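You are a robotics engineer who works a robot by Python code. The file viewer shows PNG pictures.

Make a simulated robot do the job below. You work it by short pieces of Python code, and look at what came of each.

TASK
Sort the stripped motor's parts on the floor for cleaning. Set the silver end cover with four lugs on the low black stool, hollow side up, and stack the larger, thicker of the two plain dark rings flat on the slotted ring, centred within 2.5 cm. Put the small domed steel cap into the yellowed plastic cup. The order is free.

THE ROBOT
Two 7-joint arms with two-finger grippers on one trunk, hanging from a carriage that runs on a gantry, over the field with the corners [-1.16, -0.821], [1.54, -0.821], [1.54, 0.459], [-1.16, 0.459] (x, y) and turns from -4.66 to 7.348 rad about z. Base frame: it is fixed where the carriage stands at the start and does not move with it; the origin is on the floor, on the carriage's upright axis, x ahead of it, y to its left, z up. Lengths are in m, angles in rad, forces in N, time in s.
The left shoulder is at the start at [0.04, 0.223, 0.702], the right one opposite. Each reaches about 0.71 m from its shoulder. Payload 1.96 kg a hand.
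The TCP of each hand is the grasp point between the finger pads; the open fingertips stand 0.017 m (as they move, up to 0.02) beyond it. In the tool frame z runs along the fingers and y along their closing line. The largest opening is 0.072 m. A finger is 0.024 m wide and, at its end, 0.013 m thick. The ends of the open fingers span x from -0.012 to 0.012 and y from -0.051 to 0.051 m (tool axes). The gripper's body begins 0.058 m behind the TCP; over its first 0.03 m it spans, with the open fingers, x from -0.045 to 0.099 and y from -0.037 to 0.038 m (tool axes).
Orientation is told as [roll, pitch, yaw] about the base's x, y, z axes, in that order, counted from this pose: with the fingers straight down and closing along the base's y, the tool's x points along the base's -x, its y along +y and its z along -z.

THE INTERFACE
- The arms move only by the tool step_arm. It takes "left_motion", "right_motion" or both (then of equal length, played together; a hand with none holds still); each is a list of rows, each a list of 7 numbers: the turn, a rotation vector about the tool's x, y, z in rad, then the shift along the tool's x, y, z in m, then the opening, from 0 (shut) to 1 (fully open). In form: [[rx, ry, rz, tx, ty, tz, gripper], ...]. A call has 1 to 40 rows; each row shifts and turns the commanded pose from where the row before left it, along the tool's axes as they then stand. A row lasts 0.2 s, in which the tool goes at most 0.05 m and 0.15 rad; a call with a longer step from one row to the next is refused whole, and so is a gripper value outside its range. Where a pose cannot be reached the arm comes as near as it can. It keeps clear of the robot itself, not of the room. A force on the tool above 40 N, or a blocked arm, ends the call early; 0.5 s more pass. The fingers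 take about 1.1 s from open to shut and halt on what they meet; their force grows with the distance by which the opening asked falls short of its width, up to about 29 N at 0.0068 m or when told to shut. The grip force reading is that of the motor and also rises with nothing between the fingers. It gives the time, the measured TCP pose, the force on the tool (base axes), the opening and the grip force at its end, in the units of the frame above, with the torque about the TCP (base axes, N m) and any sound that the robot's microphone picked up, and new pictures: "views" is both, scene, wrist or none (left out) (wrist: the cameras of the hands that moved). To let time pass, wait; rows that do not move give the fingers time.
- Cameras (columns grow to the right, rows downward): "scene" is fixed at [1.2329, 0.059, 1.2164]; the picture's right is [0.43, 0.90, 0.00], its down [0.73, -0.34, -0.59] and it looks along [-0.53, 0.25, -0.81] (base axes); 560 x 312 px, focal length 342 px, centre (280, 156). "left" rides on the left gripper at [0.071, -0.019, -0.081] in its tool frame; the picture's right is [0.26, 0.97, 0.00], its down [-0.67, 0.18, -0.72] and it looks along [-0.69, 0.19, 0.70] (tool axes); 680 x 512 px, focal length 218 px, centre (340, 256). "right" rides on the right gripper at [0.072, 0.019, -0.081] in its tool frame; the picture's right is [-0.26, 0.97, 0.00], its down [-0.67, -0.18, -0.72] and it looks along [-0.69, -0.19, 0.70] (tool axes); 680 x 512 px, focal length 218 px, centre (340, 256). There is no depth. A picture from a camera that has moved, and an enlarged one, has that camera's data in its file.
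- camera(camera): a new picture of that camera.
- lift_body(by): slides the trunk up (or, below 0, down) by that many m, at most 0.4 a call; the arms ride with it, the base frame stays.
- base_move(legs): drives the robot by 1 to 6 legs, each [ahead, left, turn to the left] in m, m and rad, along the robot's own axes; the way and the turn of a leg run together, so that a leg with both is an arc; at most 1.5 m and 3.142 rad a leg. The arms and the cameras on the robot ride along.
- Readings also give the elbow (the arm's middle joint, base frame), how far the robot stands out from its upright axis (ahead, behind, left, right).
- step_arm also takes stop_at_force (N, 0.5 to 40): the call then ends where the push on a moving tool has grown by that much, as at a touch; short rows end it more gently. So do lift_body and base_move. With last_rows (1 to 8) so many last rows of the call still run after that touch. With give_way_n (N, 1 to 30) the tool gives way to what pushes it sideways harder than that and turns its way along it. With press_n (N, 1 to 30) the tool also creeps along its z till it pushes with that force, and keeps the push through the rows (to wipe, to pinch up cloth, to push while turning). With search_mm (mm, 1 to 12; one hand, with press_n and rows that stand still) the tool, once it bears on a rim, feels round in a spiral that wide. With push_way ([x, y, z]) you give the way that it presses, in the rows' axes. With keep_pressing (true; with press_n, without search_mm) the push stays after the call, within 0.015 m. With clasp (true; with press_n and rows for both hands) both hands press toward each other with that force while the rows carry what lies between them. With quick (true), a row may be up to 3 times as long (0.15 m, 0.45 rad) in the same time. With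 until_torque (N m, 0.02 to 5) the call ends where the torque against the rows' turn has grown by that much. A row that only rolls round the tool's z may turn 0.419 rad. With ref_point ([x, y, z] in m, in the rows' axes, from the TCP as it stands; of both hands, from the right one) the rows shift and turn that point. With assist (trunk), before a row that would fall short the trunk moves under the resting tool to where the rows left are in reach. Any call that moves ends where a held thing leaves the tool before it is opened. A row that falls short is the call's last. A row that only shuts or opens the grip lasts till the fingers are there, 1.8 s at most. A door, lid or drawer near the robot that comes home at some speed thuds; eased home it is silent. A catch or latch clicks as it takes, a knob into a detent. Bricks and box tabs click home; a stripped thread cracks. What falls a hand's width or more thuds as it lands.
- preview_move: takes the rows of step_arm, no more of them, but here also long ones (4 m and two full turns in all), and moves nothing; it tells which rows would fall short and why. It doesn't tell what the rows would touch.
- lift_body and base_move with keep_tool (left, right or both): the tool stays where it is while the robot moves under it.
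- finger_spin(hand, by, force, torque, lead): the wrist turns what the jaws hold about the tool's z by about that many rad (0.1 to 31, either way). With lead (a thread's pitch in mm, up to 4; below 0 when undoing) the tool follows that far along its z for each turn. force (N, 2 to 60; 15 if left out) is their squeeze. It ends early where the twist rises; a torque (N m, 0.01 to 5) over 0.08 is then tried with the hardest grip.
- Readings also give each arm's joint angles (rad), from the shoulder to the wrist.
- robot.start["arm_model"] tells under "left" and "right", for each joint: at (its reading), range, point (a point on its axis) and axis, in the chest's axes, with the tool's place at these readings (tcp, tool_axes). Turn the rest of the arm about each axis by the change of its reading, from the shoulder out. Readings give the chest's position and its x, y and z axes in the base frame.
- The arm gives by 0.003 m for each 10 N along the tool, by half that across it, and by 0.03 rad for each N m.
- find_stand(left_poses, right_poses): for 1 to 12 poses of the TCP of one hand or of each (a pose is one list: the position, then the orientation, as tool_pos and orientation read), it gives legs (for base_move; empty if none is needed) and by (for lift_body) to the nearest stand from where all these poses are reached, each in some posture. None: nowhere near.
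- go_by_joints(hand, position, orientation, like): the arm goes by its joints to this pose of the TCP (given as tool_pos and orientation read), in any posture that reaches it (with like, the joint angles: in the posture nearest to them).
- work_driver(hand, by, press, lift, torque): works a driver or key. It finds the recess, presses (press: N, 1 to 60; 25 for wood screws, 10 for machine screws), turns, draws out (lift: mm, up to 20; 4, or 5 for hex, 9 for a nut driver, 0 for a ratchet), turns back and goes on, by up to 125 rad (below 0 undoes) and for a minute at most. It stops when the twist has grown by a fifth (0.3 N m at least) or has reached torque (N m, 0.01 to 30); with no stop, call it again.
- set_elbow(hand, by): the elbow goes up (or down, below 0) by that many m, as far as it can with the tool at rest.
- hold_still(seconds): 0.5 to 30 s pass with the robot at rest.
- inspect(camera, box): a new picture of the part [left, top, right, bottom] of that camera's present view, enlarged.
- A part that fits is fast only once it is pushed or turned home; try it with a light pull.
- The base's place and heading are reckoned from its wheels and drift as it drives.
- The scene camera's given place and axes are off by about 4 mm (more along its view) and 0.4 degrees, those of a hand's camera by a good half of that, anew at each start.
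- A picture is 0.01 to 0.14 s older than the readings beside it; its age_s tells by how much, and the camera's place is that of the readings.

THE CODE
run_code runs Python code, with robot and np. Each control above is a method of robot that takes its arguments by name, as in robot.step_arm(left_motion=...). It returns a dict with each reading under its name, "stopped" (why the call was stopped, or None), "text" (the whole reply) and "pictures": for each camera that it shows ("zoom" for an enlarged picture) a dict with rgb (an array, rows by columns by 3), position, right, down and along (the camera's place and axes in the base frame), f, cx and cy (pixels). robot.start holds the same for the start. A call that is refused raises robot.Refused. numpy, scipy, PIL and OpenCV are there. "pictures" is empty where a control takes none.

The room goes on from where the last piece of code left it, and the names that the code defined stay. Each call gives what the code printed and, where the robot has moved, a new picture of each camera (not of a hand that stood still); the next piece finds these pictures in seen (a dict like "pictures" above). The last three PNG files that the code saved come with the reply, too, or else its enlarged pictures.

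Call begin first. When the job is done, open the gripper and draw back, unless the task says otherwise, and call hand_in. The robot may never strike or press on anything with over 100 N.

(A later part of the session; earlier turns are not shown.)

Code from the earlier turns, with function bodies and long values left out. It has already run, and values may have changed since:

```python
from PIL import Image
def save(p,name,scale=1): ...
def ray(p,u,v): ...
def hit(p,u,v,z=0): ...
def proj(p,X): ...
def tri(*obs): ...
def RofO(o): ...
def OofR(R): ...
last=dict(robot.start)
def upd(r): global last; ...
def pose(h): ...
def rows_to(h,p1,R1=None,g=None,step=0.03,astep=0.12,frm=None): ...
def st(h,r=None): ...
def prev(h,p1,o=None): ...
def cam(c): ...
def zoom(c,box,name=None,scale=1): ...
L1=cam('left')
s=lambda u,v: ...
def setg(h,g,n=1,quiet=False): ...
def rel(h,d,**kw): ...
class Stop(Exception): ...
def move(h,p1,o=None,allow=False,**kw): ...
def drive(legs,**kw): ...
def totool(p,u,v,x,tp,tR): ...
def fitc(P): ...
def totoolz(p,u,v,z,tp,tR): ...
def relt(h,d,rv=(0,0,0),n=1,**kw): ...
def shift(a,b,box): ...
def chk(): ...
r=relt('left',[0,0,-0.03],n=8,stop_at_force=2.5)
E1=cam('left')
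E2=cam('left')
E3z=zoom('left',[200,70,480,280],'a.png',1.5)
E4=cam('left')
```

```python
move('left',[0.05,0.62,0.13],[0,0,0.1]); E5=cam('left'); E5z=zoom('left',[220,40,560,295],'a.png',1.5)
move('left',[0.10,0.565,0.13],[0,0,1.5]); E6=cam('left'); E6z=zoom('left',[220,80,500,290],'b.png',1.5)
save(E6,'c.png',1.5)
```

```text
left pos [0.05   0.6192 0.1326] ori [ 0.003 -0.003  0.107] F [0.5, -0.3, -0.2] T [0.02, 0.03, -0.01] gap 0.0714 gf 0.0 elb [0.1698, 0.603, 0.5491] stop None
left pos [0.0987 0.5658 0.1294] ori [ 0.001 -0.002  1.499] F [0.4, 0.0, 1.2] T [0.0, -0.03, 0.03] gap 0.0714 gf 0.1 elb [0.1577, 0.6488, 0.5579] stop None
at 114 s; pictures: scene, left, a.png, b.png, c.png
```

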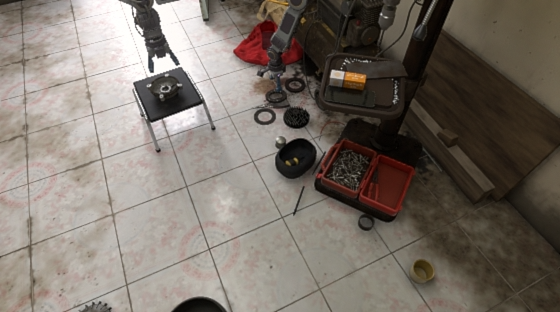

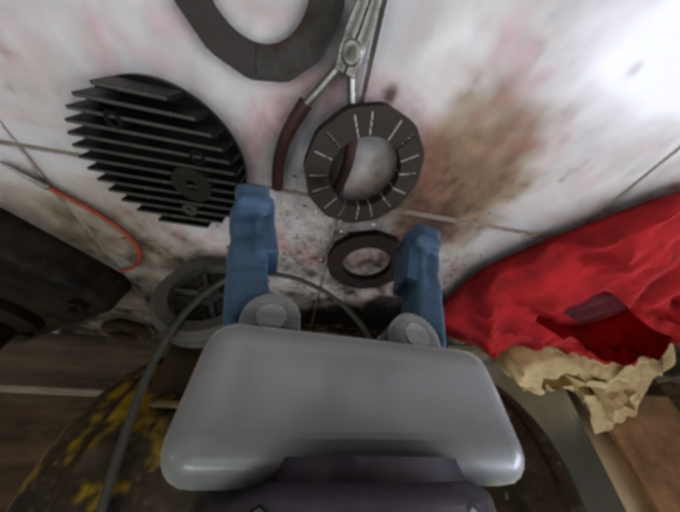

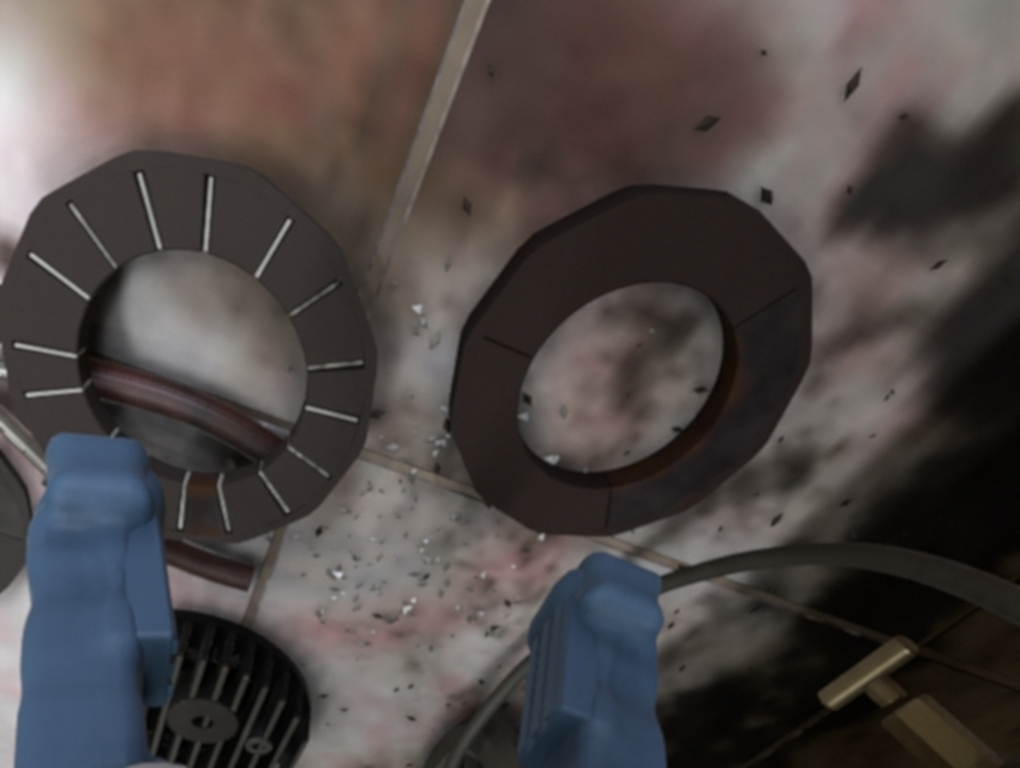

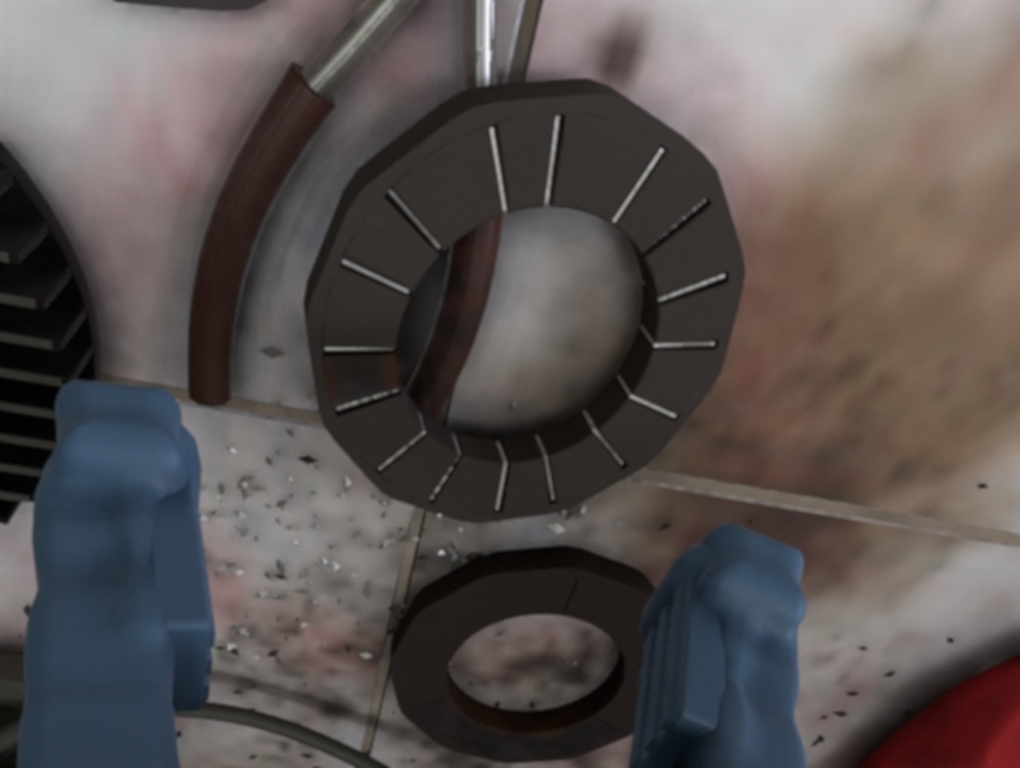

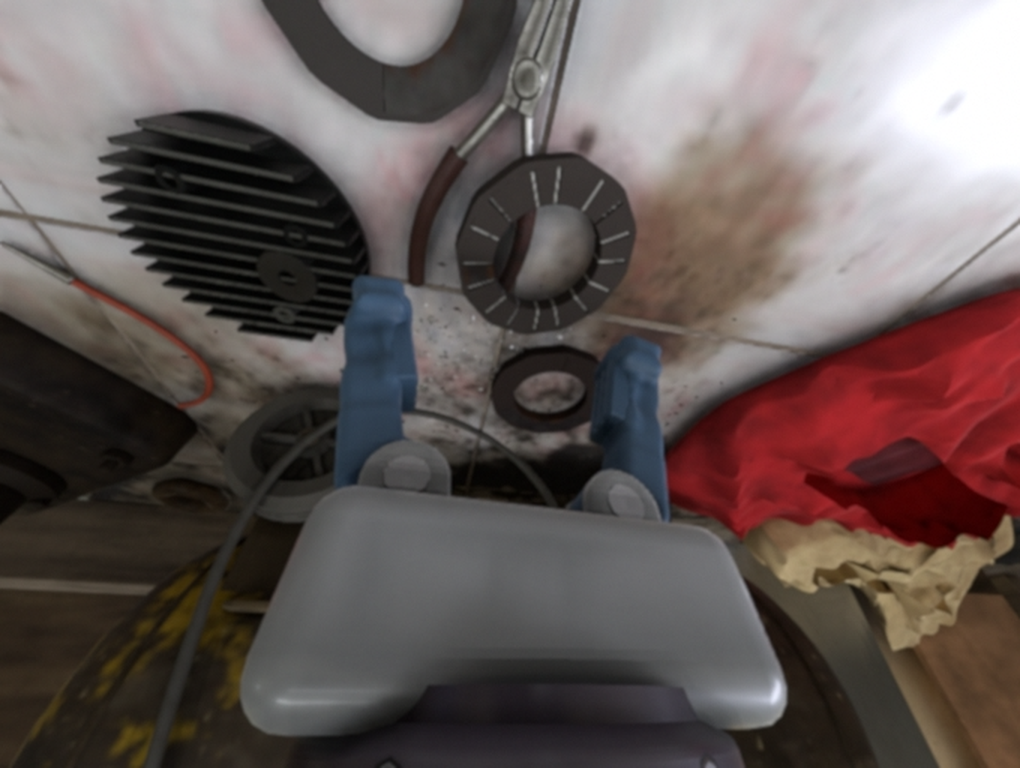

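```python
a6=[(338,408),(325,349),(343,261),(390,192),(492,127),(558,116),(662,149),(708,201),(726,276),(716,344),(676,416),(624,465),(552,501),(498,510),(432,500),(379,469)]
a5=[(227,530),(181,527),None,None,(26,395),(15,346),(30,255),(70,203),(140,172),(211,176),(291,220),(339,283),(363,363),(358,420),(328,476),(288,513)]
a3=[(313,341),(274,275),(251,170),(265,74),None,None,None,None,(681,46),(701,140),(688,245),(650,322),(584,386),(527,414),(451,420),(383,398)]
P=[]
for q6,q5,q3 in zip(a6,a5,a3):
    obs=[(E6z,*s(*q6))]+([(E5z,*s(*q5))] if q5 else [])+([(E3z,*s(*q3))] if q3 else [])
    X,res=tri(*obs); print(X,res)
    if q5: P.append(X)
P=np.array(P); A=np.c_[P[:,:2],np.ones(len(P))]; co=np.linalg.lstsq(A,P[:,2],rcond=None)[0]; print(co,np.degrees(np.arctan(np.hypot(*co[:2]))))
sc,sr=fitc(P); print('slot centre',sc,sr,co@np.r_[sc,1])
print('ring marks',tri((E5z,*s(531,357)),(E6z,*s(566,613)),(E3z,*s(649,520))),tri((E5z,*s(485,337)),(E6z,*s(577,579)),(E3z,*s(649,475))),tri((E5z,*s(607,527)),(E3z,*s(527,665))))
for z in (0.008,0.012,0.016):
    ci,ri=fitc([hit(E5z,*s(*q),z) for q in [(531,357),(580,305),(660,282),(715,300),(738,350),(700,440),(610,487),(545,475),(517,420)]])
    co_,ro=fitc([hit(E5z,*s(*q),z) for q in [(725,192),(790,235),(812,275),(810,370),(770,440),(700,495),(610,535),(535,530),(480,495)]])
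    ci3,ri3=fitc([hit(E3z,*s(*q),z) for q in [(649,520),(590,535),(552,590),(575,650),(640,671),(700,655),(744,590),(715,535)]])
    print(z,ci,ri,co_,ro,ci3,ri3)
print('thin',fitc([hit(E4,*s(*q),0.004) for q in [(200,72),(150,85),(138,130),(160,195),(210,250),(290,279),(340,255),(347,210)]]))
print('valve',tri((E5z,*s(868,672)),(E4,*s(822,346))))
```

```text
[0.1179 0.5979 0.0308] [array([1.8, 1.3]), array([ 1. , -0.1]), array([-3.1, -2.1])]
[0.1226 0.5831 0.0304] [array([1.9, 0.5]), array([ 0.8, -0.2]), array([-2.8, -0.9])]
[0.1214 0.564  0.0258] [array([ 0.1, -0.2]), array([-0.1,  0.2])]
[0.1132 0.5485 0.0252] [array([ 0. , -0.1]), array([-0. , -0.1])]
[0.0951 0.5324 0.0273] [array([ 0.1, -0.2]), array([0.1, 0.1])]
[0.0825 0.5285 0.0252] [array([-0.1,  0. ]), array([-0.1, -0.1])]
[0.0587 0.5307 0.0213] [array([ 0. , -0.1]), array([-0.,  0.])]
[0.044  0.5388 0.0184] [array([-0.1,  0. ]), array([-0.1, -0.1])]
[0.0312 0.554  0.0164] [array([1.7, 1.1]), array([ 0.1, -1.7]), array([-3.9, -0.1])]
[0.0259 0.5705 0.0158] [array([1.4, 1.5]), array([ 0.6, -1.3]), array([-3.3, -1.4])]
[0.0276 0.5916 0.0157] [array([1.3, 1.4]), array([ 0.4, -1.5]), array([-3.3, -0.9])]
[0.0366 0.608  0.0174] [array([1.5, 1.3]), array([ 0.4, -1.5]), array([-3.4, -0.7])]
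[0.0537 0.6219 0.0197] [array([1.9, 0.5]), array([ 0.8, -0.4]), array([-2.8, -0.6])]
[0.0692 0.6263 0.0227] [array([1.5, 1.2]), array([ 0.8, -0.5]), array([-2.7, -1.3])]
[0.089  0.6238 0.0263] [array([1.9, 0.9]), array([1.2, 0.2]), array([-2.6, -1.8])]
[0.1053 0.6151 0.0285] [array([1.8, 1.2]), array([ 0.7, -0.8]), array([-3.3, -1. ])]
[ 0.1621 -0.0025  0.0129] 9.21056319358275
slot centre [0.0742 0.5771] 0.0489630432928438 0.023513606789062787
ring marks (array([0.0352, 0.6676, 0.017 ]), [array([ 0.4, -0.9]), array([0.4, 1.4]), array([-1.6, -1.2])]) (array([0.0356, 0.6528, 0.0158]), [array([ 0.8, -0.4]), array([1.4, 0.8]), array([-2.2, -0.9])]) (array([0.077 , 0.7243, 0.0189]), [array([0., 0.]), array([-0., -0.])])
0.008 [0.0383 0.7054] 0.034062653265658015 [0.0377 0.7054] 0.05553040953384787 [0.0335 0.7085] 0.03408904484274353
0.012 [0.0371 0.7032] 0.03339801612876671 [0.0366 0.7032] 0.05444688934782206 [0.0341 0.7051] 0.03344947552111746
0.016 [0.036 0.701] 0.03273337899186497 [0.0354 0.7009] 0.05336336916179014 [0.0346 0.7016] 0.032809906199488544
thin (array([0.1692, 0.4739]), np.float64(0.054468364276195363))
valve (array([0.073 , 0.815 , 0.0631]), [array([0.7, 0.5]), array([-0.4, -0.3])])
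at 114 s; pictures: none, as the robot has not moved
```

```python
def bright(p,name,scale=1.5,g=0.55):
    a=(255*(np.asarray(p['rgb'])/255.)**g).astype(np.uint8)
    im=Image.fromarray(a); im.resize((int(im.width*scale),int(im.height*scale)),Image.LANCZOS).save(name)
bright(E5,'a.png')
move('left',[0.07,0.60,0.22],[0,0,2.3]); E7=cam('left'); bright(E7,'b.png')
zt=zoom('scene',[250,0,370,110]); bright(zt,'c.png',2,0.7)
print(last['left_joint angles'])
def curve3(pa,A,pb,B):
    B=np.array(B,float); out=[]
    for q in A:
        o,d=ray(pa,*q); best=None
        for t in np.arange(0.08,0.8,0.001):
            X=o+d*t
            if (X-pb['position'])@pb['along']<0.01: continue
            u=proj(pb,X)
            a=B[:-1];b=B[1:];k=np.clip(((u-a)*(b-a)).sum(1)/((b-a)**2).sum(1),0,1);dd=np.linalg.norm(a+k[:,None]*(b-a)-u,axis=1).min()
            if best is None or dd<best[0]: best=(dd,X)
        out.append(best); print(q,best)
    return out
cordE4=[s(*q) for q in [(565,420),(600,365),(640,330),(700,297),(770,272),(850,260),(930,258),(1015,270)]]
cordE2=[s(*q) for q in [(555,480),(575,440),(620,415),(665,413),(705,428),(750,475),(800,545),(860,620),(930,705),(985,765)]]
cordL1=[s(*q) for q in [(625,340),(650,327),(690,320),(740,328),(790,355),(835,395),(870,440),(895,490),(912,527)]]
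o=curve3(E2,cordE2,L1,cordL1)
o=curve3(E4,cordE4,L1,cordL1)
```

```text
left pos [0.0688 0.5995 0.2185] ori [-0.002  0.     2.295] F [0.4, 0.2, 0.6] T [0.02, 0.0, 0.01] gap 0.0714 gf 0.1 elb [0.1029, 0.7383, 0.6258] stop None
[1.356, 1.002, 0.454, 2.073, 0.328, 0.599, 1.44]
(370.0, 320.0) (np.float64(0.05476348091456639), array([0.1361, 0.6554, 0.1252]))
(383.3333333333333, 293.3333333333333) (np.float64(0.39628294746288484), array([0.17  , 0.7264, 0.0318]))
(413.3333333333333, 276.6666666666667) (np.float64(0.022277204501491562), array([0.1042, 0.7443, 0.0264]))
(443.3333333333333, 275.3333333333333) (np.float64(0.017822975259394518), array([0.0569, 0.7587, 0.0496]))
(470.0, 285.3333333333333) (np.float64(0.11434136881171783), array([0.0276, 0.7642, 0.0867]))
(500.0, 316.6666666666667) (np.float64(0.13093118702570739), array([0.0107, 0.7594, 0.1475]))
(533.3333333333334, 363.3333333333333) (np.float64(0.18321432898456688), array([0.0049, 0.7603, 0.2038]))
(573.3333333333334, 413.3333333333333) (np.float64(0.22045228830597585), array([-0.0002,  0.769 ,  0.2468]))
(620.0, 470.0) (np.float64(0.09028949140284187), array([-0.004 ,  0.7816,  0.2837]))
(656.6666666666666, 510.0) (np.float64(0.11822820594201805), array([-0.006 ,  0.7979,  0.3054]))
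(376.6666666666667, 280.0) (np.float64(0.06003518438800652), array([0.1252, 0.6504, 0.1427]))
(400.0, 243.33333333333334) (np.float64(0.6583340321567612), array([0.1688, 0.7274, 0.0296]))
(426.6666666666667, 220.0) (np.float64(1.3229436497440634), array([ 0.1568,  0.7807, -0.0347]))
(466.6666666666667, 198.0) (np.float64(0.008665239543521837), array([ 0.1561,  0.9797, -0.2441]))
(513.3333333333334, 181.33333333333334) (np.float64(0.024267931968210206), array([0.0583, 0.7667, 0.0366]))
(566.6666666666666, 173.33333333333334) (np.float64(0.02936114180103489), array([0.0348, 0.7634, 0.0693]))
(620.0, 172.0) (np.float64(0.014771716566772718), array([0.0202, 0.7738, 0.0857]))
(676.6666666666666, 180.0) (np.float64(0.004302893347406386), array([0.0135, 0.7706, 0.1116]))
at 116 s; pictures: scene, left, a.png, b.png, c.png
```

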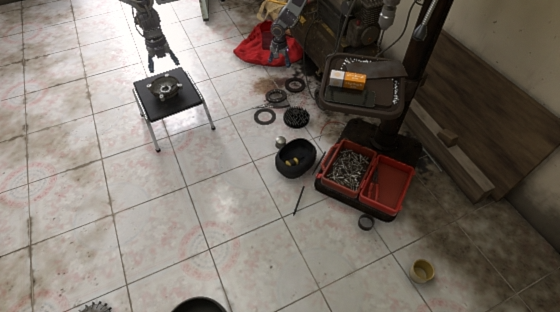

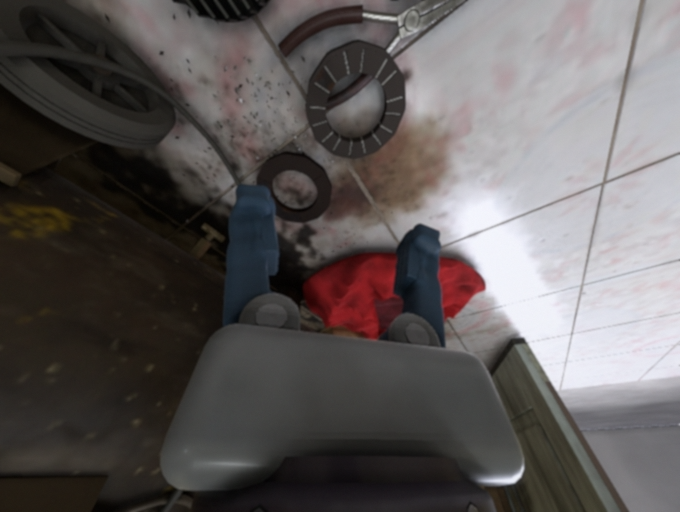

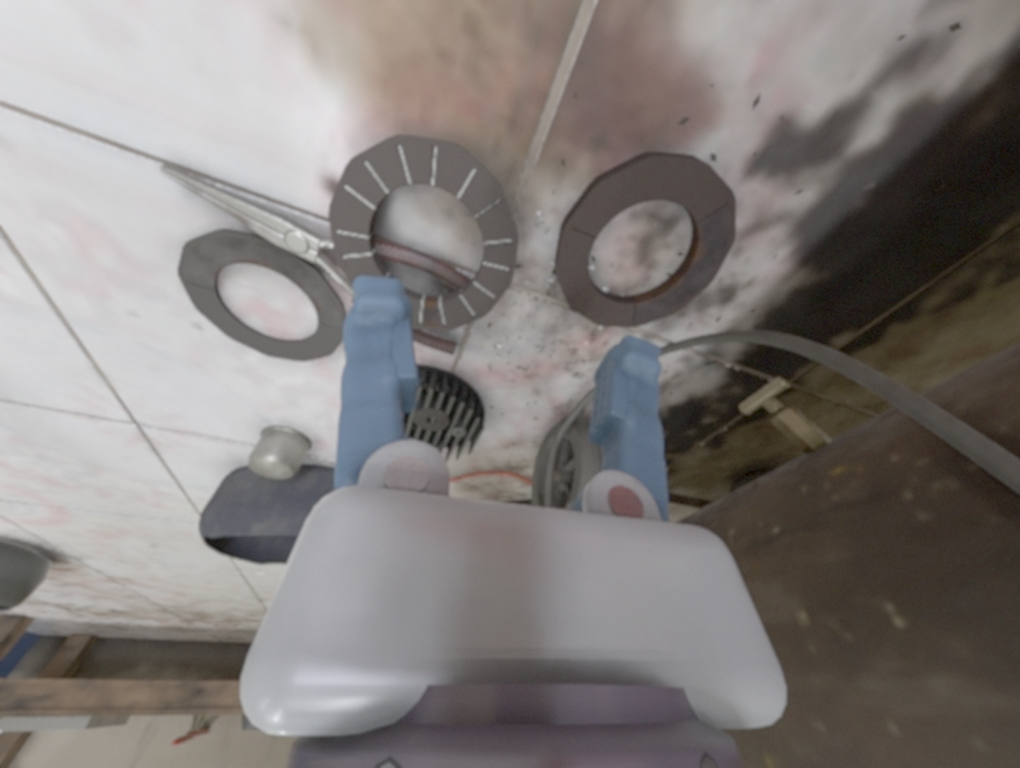

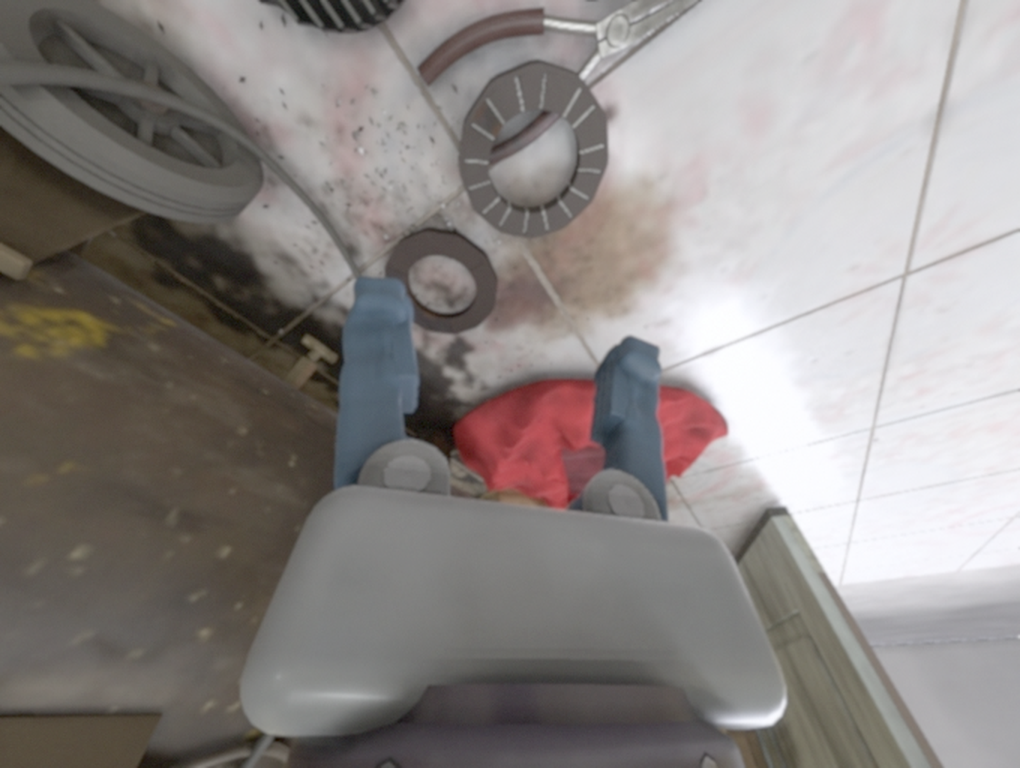

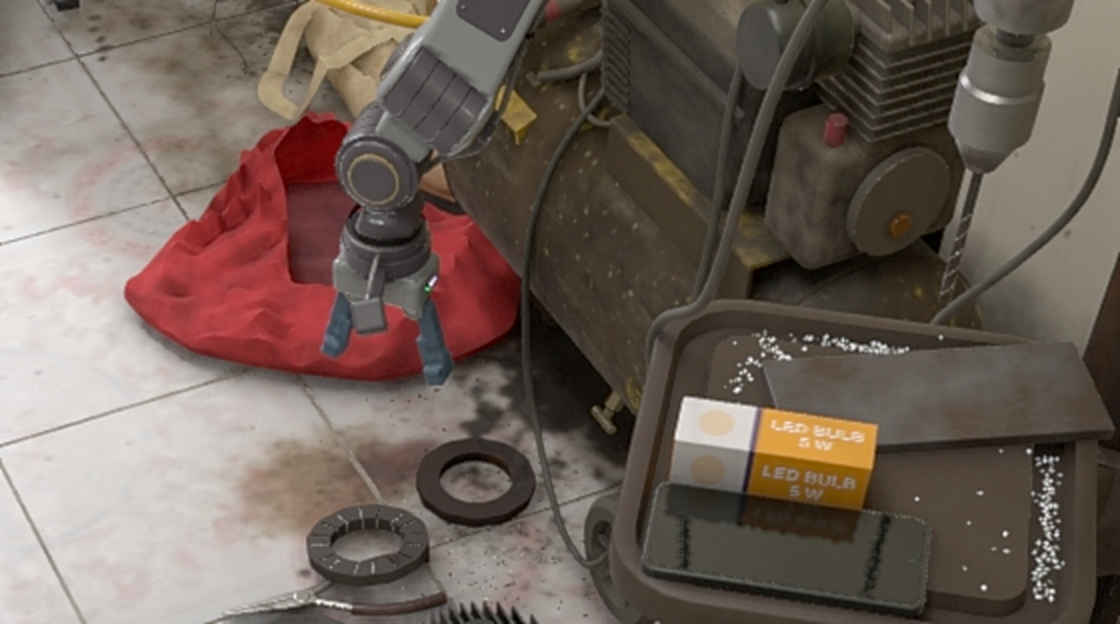

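```python
move('left',[0.04,0.56,0.16],[0,0,0.0],g=0.05)
drive([[0.0,0.07,0]])
move('left',[0.036,0.635,0.075],[0,0,0.0]); 
print(last['left_joint angles'],last['stands out'])
prev('left',[0.036,0.702,0.02],[0,0,0])
F1=cam('left'); bright(F1,'a.png')
zt=zoom('scene',[250,0,370,110]); bright(zt,'c.png',2,0.7)
```

```text
left pos [0.0409 0.5606 0.1614] ori [-0.007  0.002  0.003] F [-0.4, 0.2, 0.4] T [-0.01, 0.01, 0.0] gap 0.0034 gf 0.0 elb [0.1797, 0.6013, 0.5658] stop None
left pos [0.0414 0.6325 0.1617] ori [-0.001  0.     0.007] F [0.0, -0.1, -0.4] T [-0.04, 0.03, 0.01] gap 0.0034 gf 0.0 elb [0.1837, 0.6691, 0.5656] stop None
base [-0.0838, 0.3705, 0.003]
left pos [0.0366 0.6324 0.074 ] ori [-0.003  0.002 -0.004] F [-0.3, -0.1, 0.6] T [0.0, 0.06, 0.0] gap 0.0034 gf 0.0 elb [0.145, 0.6514, 0.5024] stop None
[0.899, 0.241, 0.124, 1.422, -0.061, 0.499, -0.298] [0.296, 0.094, 0.337, 0.442]
every row is in reach
at 124 s; pictures: scene, right, left, a.png, c.png
```

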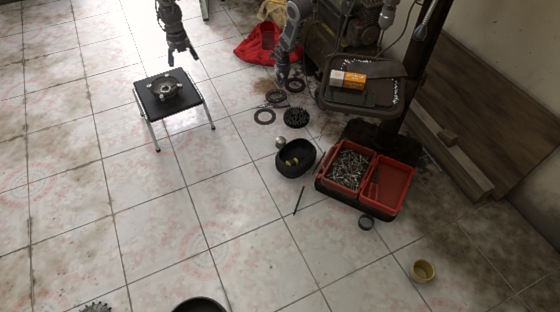

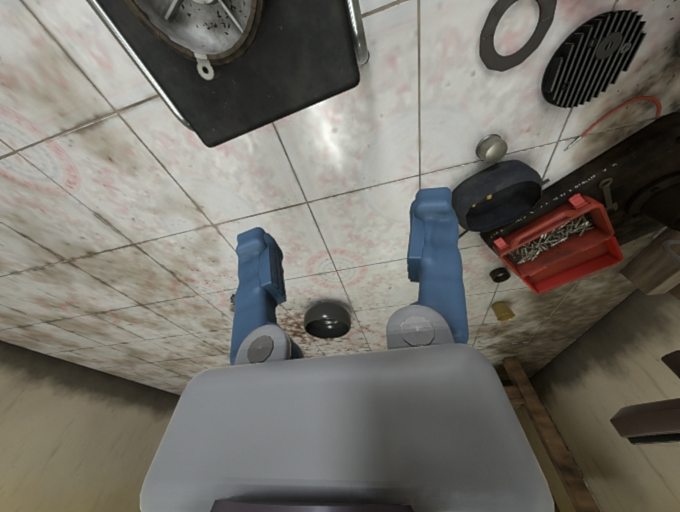

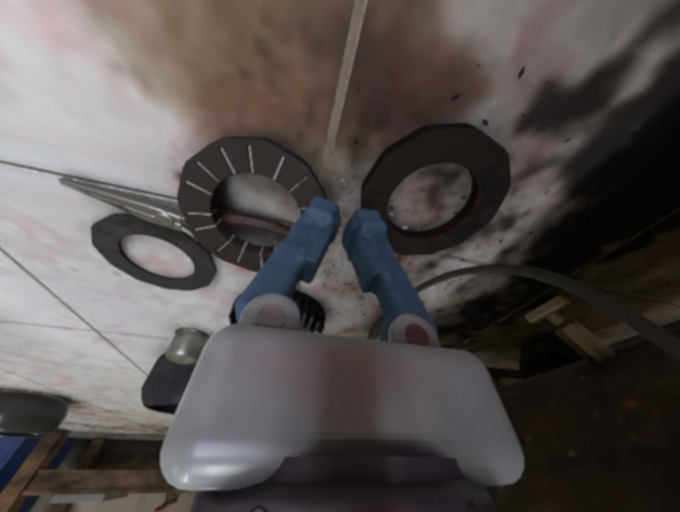

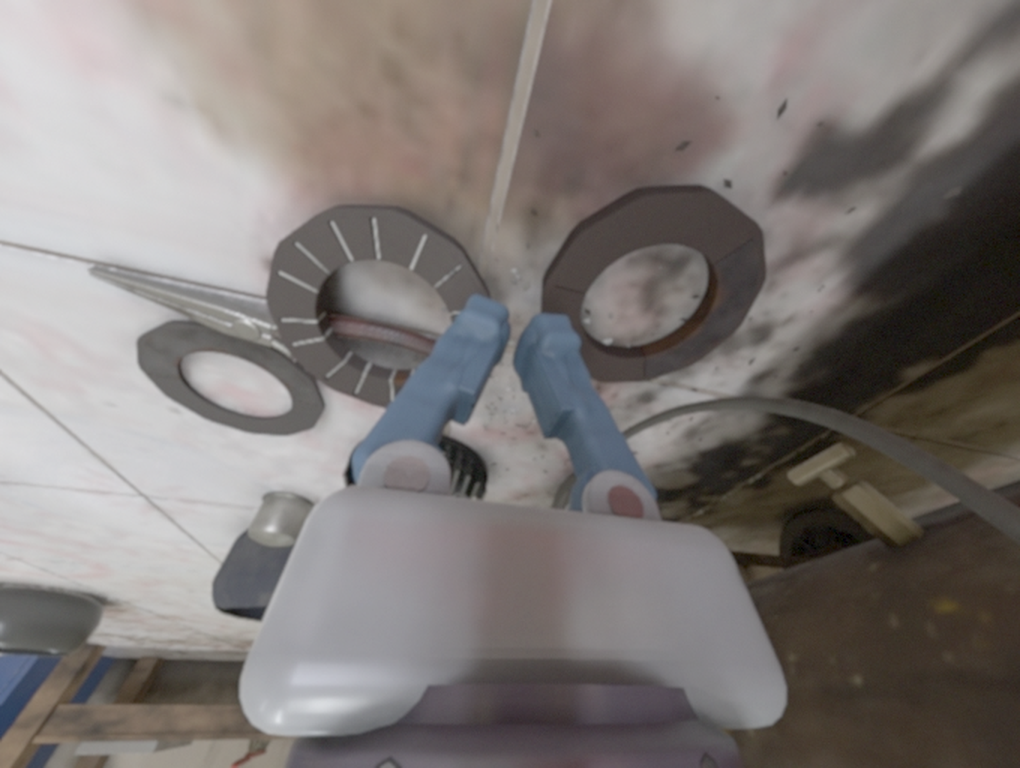

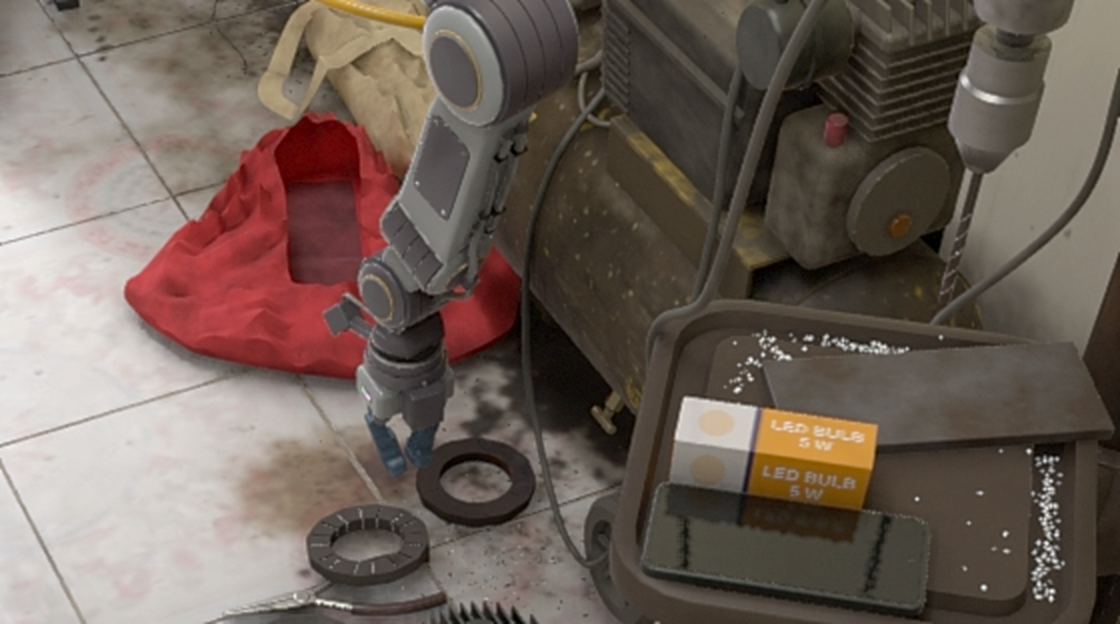

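```python
print(fitc([hit(F1,*s(*q),0.014) for q in [(584,295),(610,262),(660,243),(700,252),(718,285),(700,328),(645,355),(600,345)]]))
r=move('left',[0.036,0.675,0.05],[0,0,0.0],step=0.004,stop_at_force=3)
F2=cam('left'); bright(F2,'a.png')
assert not r['stopped']
cordF1=[s(*q) for q in [(625,435),(680,410),(740,402),(800,410),(860,432),(920,462),(970,492),(1018,527)]]
zt=zoom('scene',[250,0,370,110]); bright(zt,'c.png',2,0.7)
```

```text
(array([0.0336, 0.7021]), np.float64(0.03248177116343284))
left pos [0.0352 0.6764 0.0511] ori [ 0.004 -0.002  0.003] F [-1.0, -0.3, -0.5] T [-0.03, 0.02, -0.01] gap 0.0034 gf 0.2 elb [0.1189, 0.6685, 0.4859] stop None
at 127 s; pictures: scene, left, a.png, c.png
```

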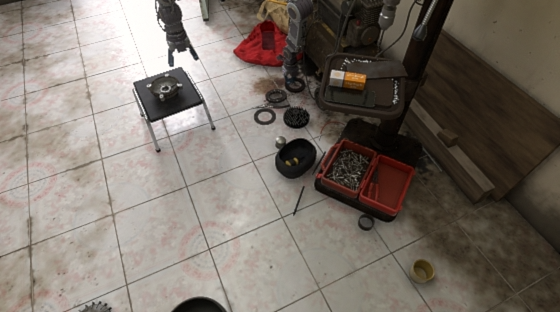

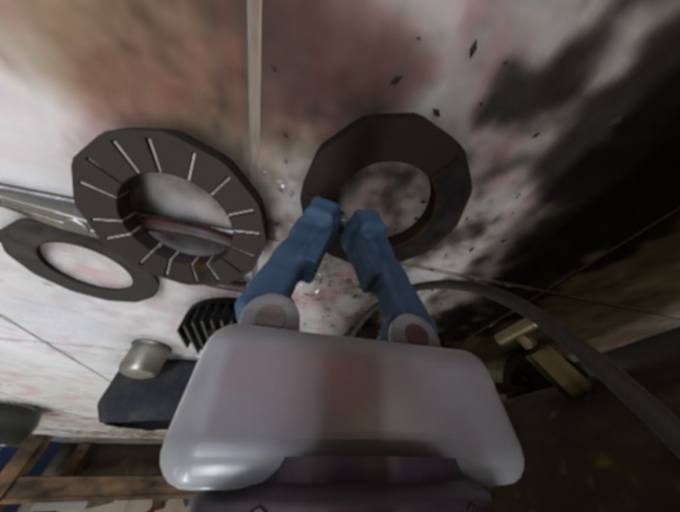

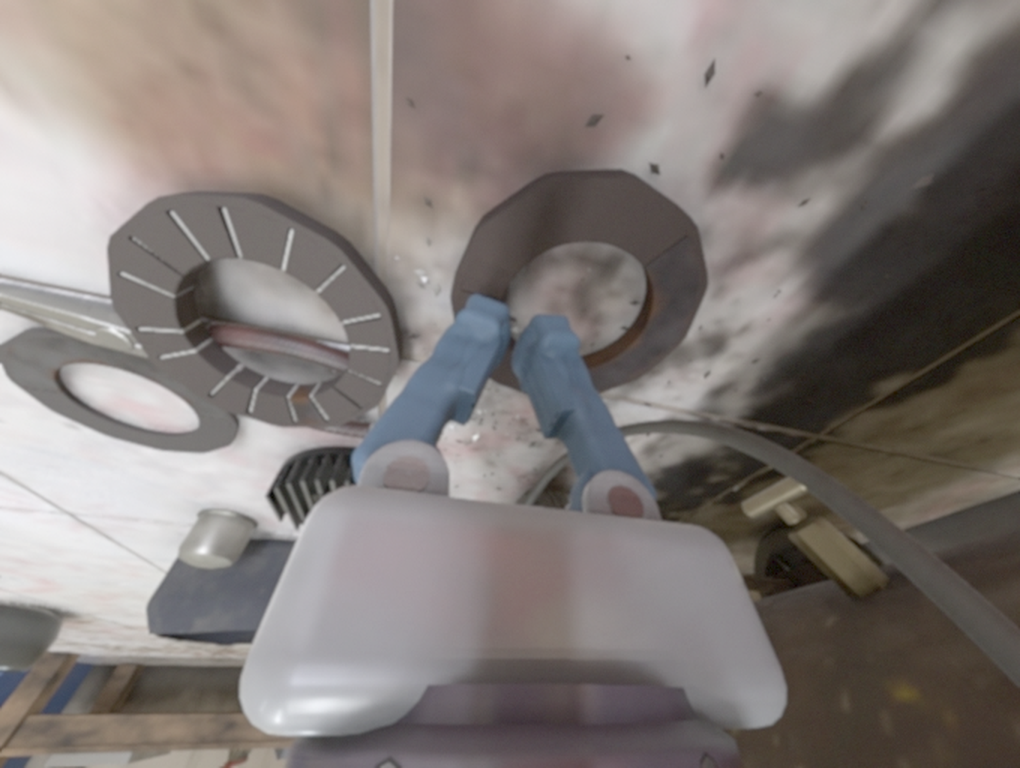

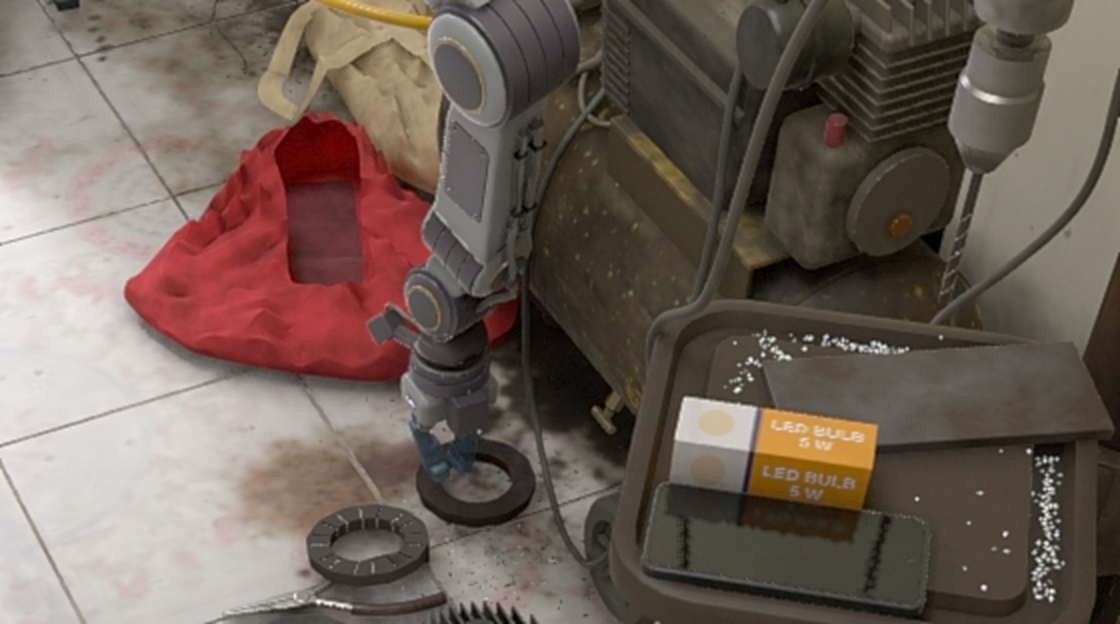

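```python
rc,rr=fitc([hit(F2,*s(*q),0.014) for q in [(507,295),(530,262),(585,241),(630,252),(655,290),(640,338),(595,366)]]); print(rc,rr)
r=move('left',[0.0345,0.696,0.04],[0,0,0.0],step=0.004,stop_at_force=3)
assert not r['stopped']
r=move('left',[0.0345,0.696,0.018],[0,0,0.0],step=0.002,stop_at_force=3)
F3z=zoom('left',[210,120,490,330]); bright(F3z,'a.png',1.5,0.7)
zt=zoom('scene',[250,0,370,110]); bright(zt,'c.png',2,0.7)
```

```text
[0.0348 0.7042] 0.032081726607030514
left pos [0.033  0.6951 0.0403] ori [-0.005  0.003  0.004] F [0.3, -0.2, 0.3] T [-0.02, 0.0, -0.02] gap 0.0034 gf 0.0 elb [0.1059, 0.674, 0.4745] stop None
left pos [0.0359 0.6975 0.0188] ori [ 0.001  0.    -0.005] F [0.5, -0.9, 0.8] T [0.02, -0.01, 0.01] gap 0.0034 gf 0.0 elb [0.0802, 0.6685, 0.4621] stop stopped in row 12 (left hand): the force on the tool changed by as much as was asked; the commanded pose now lies on the row's line, as far along as the tool got
at 132 s; pictures: scene, left, a.png, c.png
```

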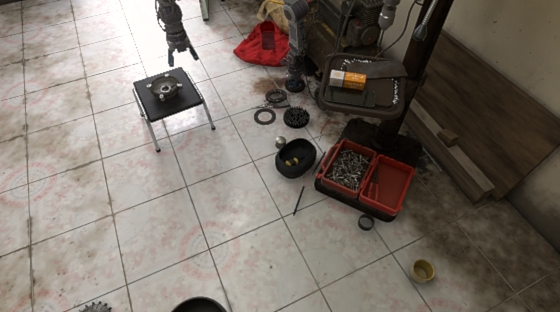

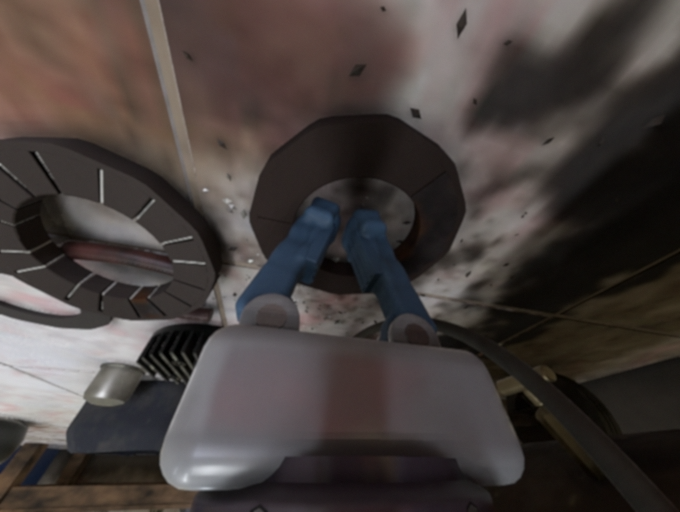

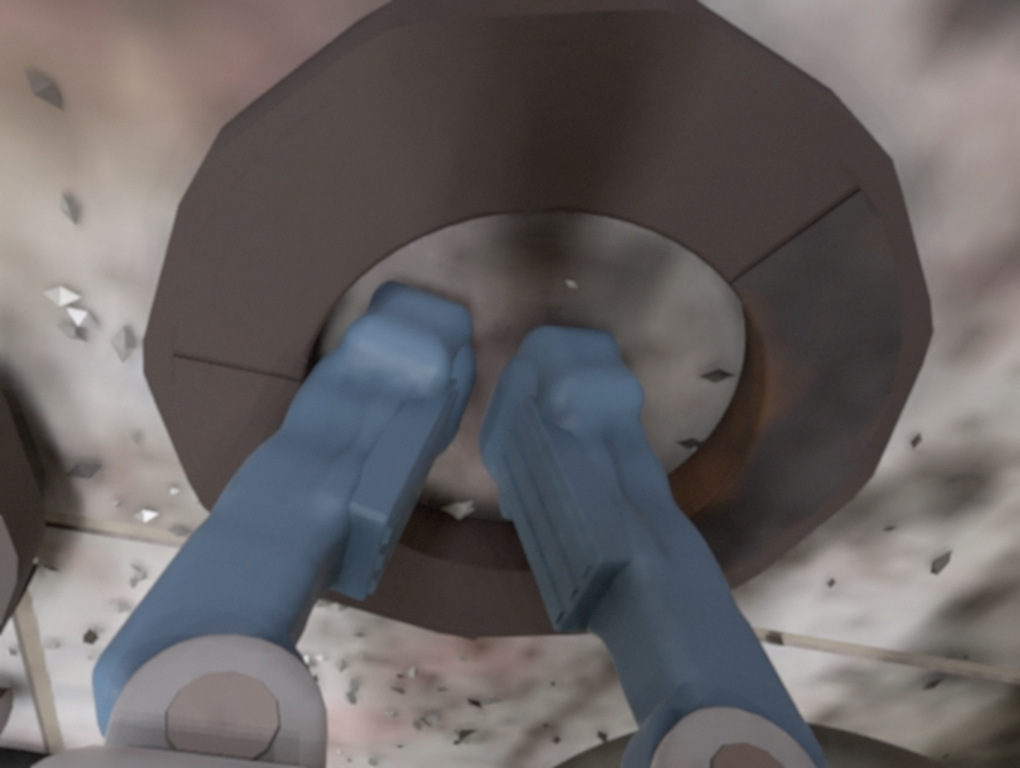

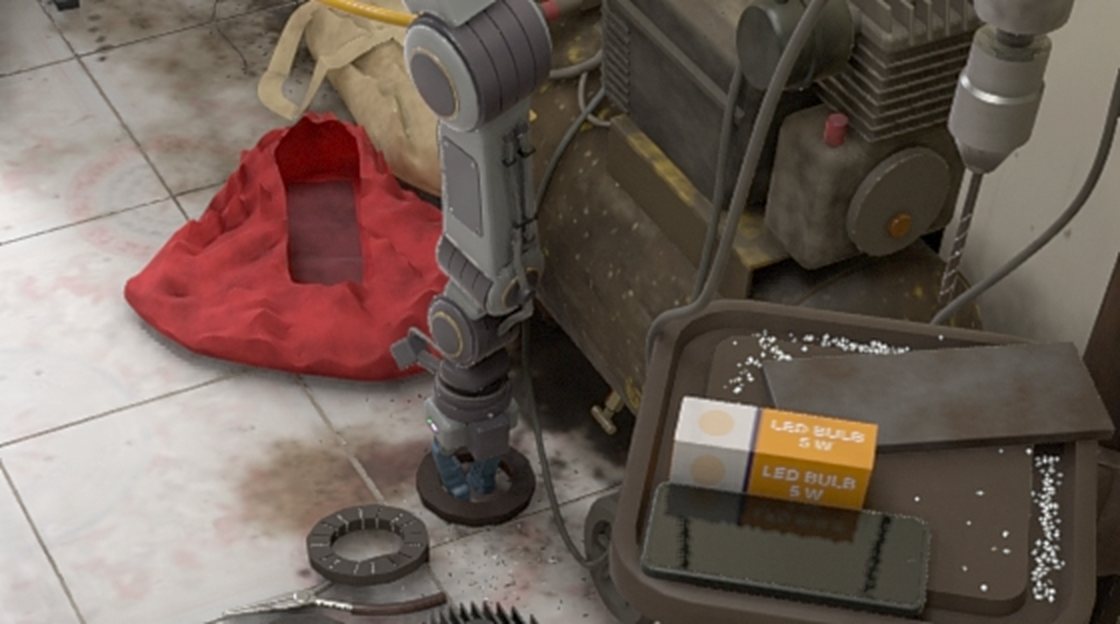

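```python
relt('left',[0.001,0,-0.002])
for g in (0.2,0.3,0.4,0.5,0.62):
    setg('left',g,2)
F4z=zoom('left',[210,90,490,300]); bright(F4z,'a.png',1.5,0.7)
```

```text
left pos [0.0351 0.6974 0.0211] ori [ 0.003  0.    -0.005] F [0.3, 0.1, 0.2] T [-0.01, -0.02, 0.04] gap 0.0034 gf 0.0 elb [0.0848, 0.6705, 0.4608] stop None
left pos [0.0348 0.6974 0.021 ] ori [ 0.003  0.    -0.005] F [0.4, 0.0, -0.1] T [-0.02, 0.02, -0.01] gap 0.0139 gf 0.0 elb [0.0848, 0.6705, 0.4608] stop None
left pos [0.0332 0.6977 0.02  ] ori [ 0.003  0.    -0.005] F [0.0, 1.7, 1.3] T [0.03, 0.0, -0.01] gap 0.021 gf 0.1 elb [0.0848, 0.6705, 0.4608] stop None
left pos [0.0345 0.6962 0.0193] ori [ 0.006  0.002 -0.006] F [-1.0, 2.1, 1.7] T [-0.01, 0.0, 0.01] gap 0.0284 gf 0.0 elb [0.0846, 0.6664, 0.4622] stop None
left pos [0.0345 0.6964 0.0194] ori [ 0.006  0.002 -0.006] F [-0.9, 1.9, -0.6] T [0.0, 0.0, 0.02] gap 0.034 gf 0.0 elb [0.0846, 0.6664, 0.4622] stop None
left pos [0.0348 0.6991 0.0205] ori [ 0.    -0.005 -0.005] F [-1.1, 2.6, 3.0] T [-0.02, 0.01, 0.0] gap 0.0368 gf 0.0 elb [0.0818, 0.6703, 0.4614] stop None
at 142 s; pictures: scene, left, a.png
```

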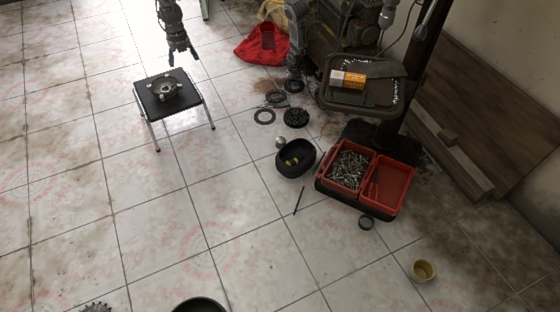

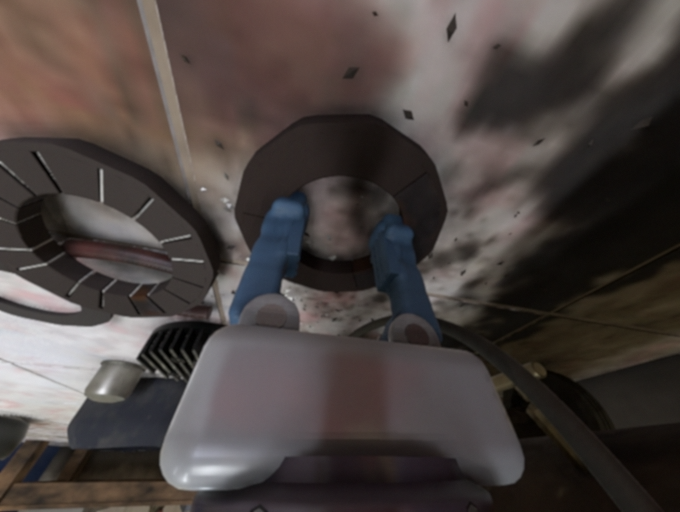

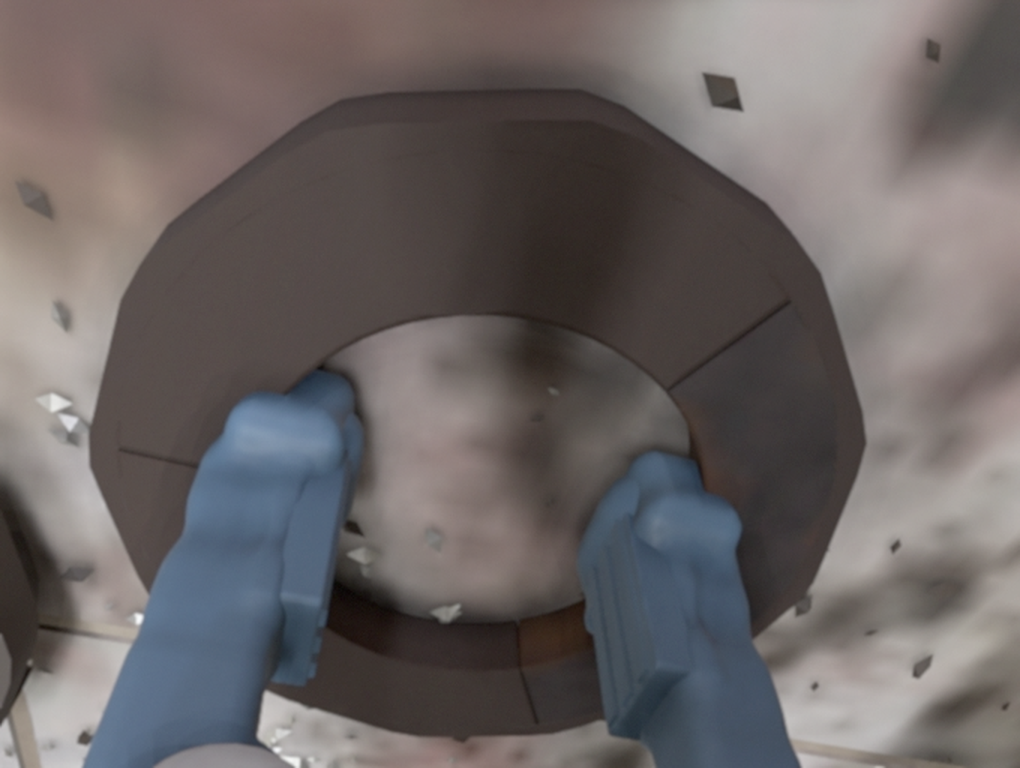

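```python
setg('left',0.68,2)
relt('left',[0,0,-0.010],n=5)
r=upd(robot.hold_still(seconds=1.5)); st('left',r)
F5z=zoom('left',[210,90,490,300]); bright(F5z,'a.png',1.5,0.7)
print(shift(F4z,F5z,(400,170,560,290)),shift(F4z,F5z,(50,250,140,340)))
```

```text
left pos [0.0349 0.6971 0.019 ] ori [ 0.    -0.005 -0.005] F [-0.5, 1.0, -0.4] T [-0.06, 0.04, 0.01] gap 0.0372 gf 0.1 elb [0.0818, 0.6703, 0.4614] stop None
left pos [0.0345 0.696  0.0286] ori [ 0.    -0.005 -0.005] F [-0.8, 0.8, -4.7] T [0.01, -0.02, 0.01] gap 0.037 gf 0.0 elb [0.0939, 0.6755, 0.468] stop None
left pos [0.0346 0.6958 0.0285] ori [ 0.    -0.005 -0.005] F [0.1, 0.3, -4.8] T [0.01, 0.02, 0.02] gap 0.0373 gf 0.1 elb [0.0939, 0.6755, 0.468] stop None
(0, 0, 0.97) (0, 0, 0.91)
at 153 s; pictures: scene, left, a.png
```

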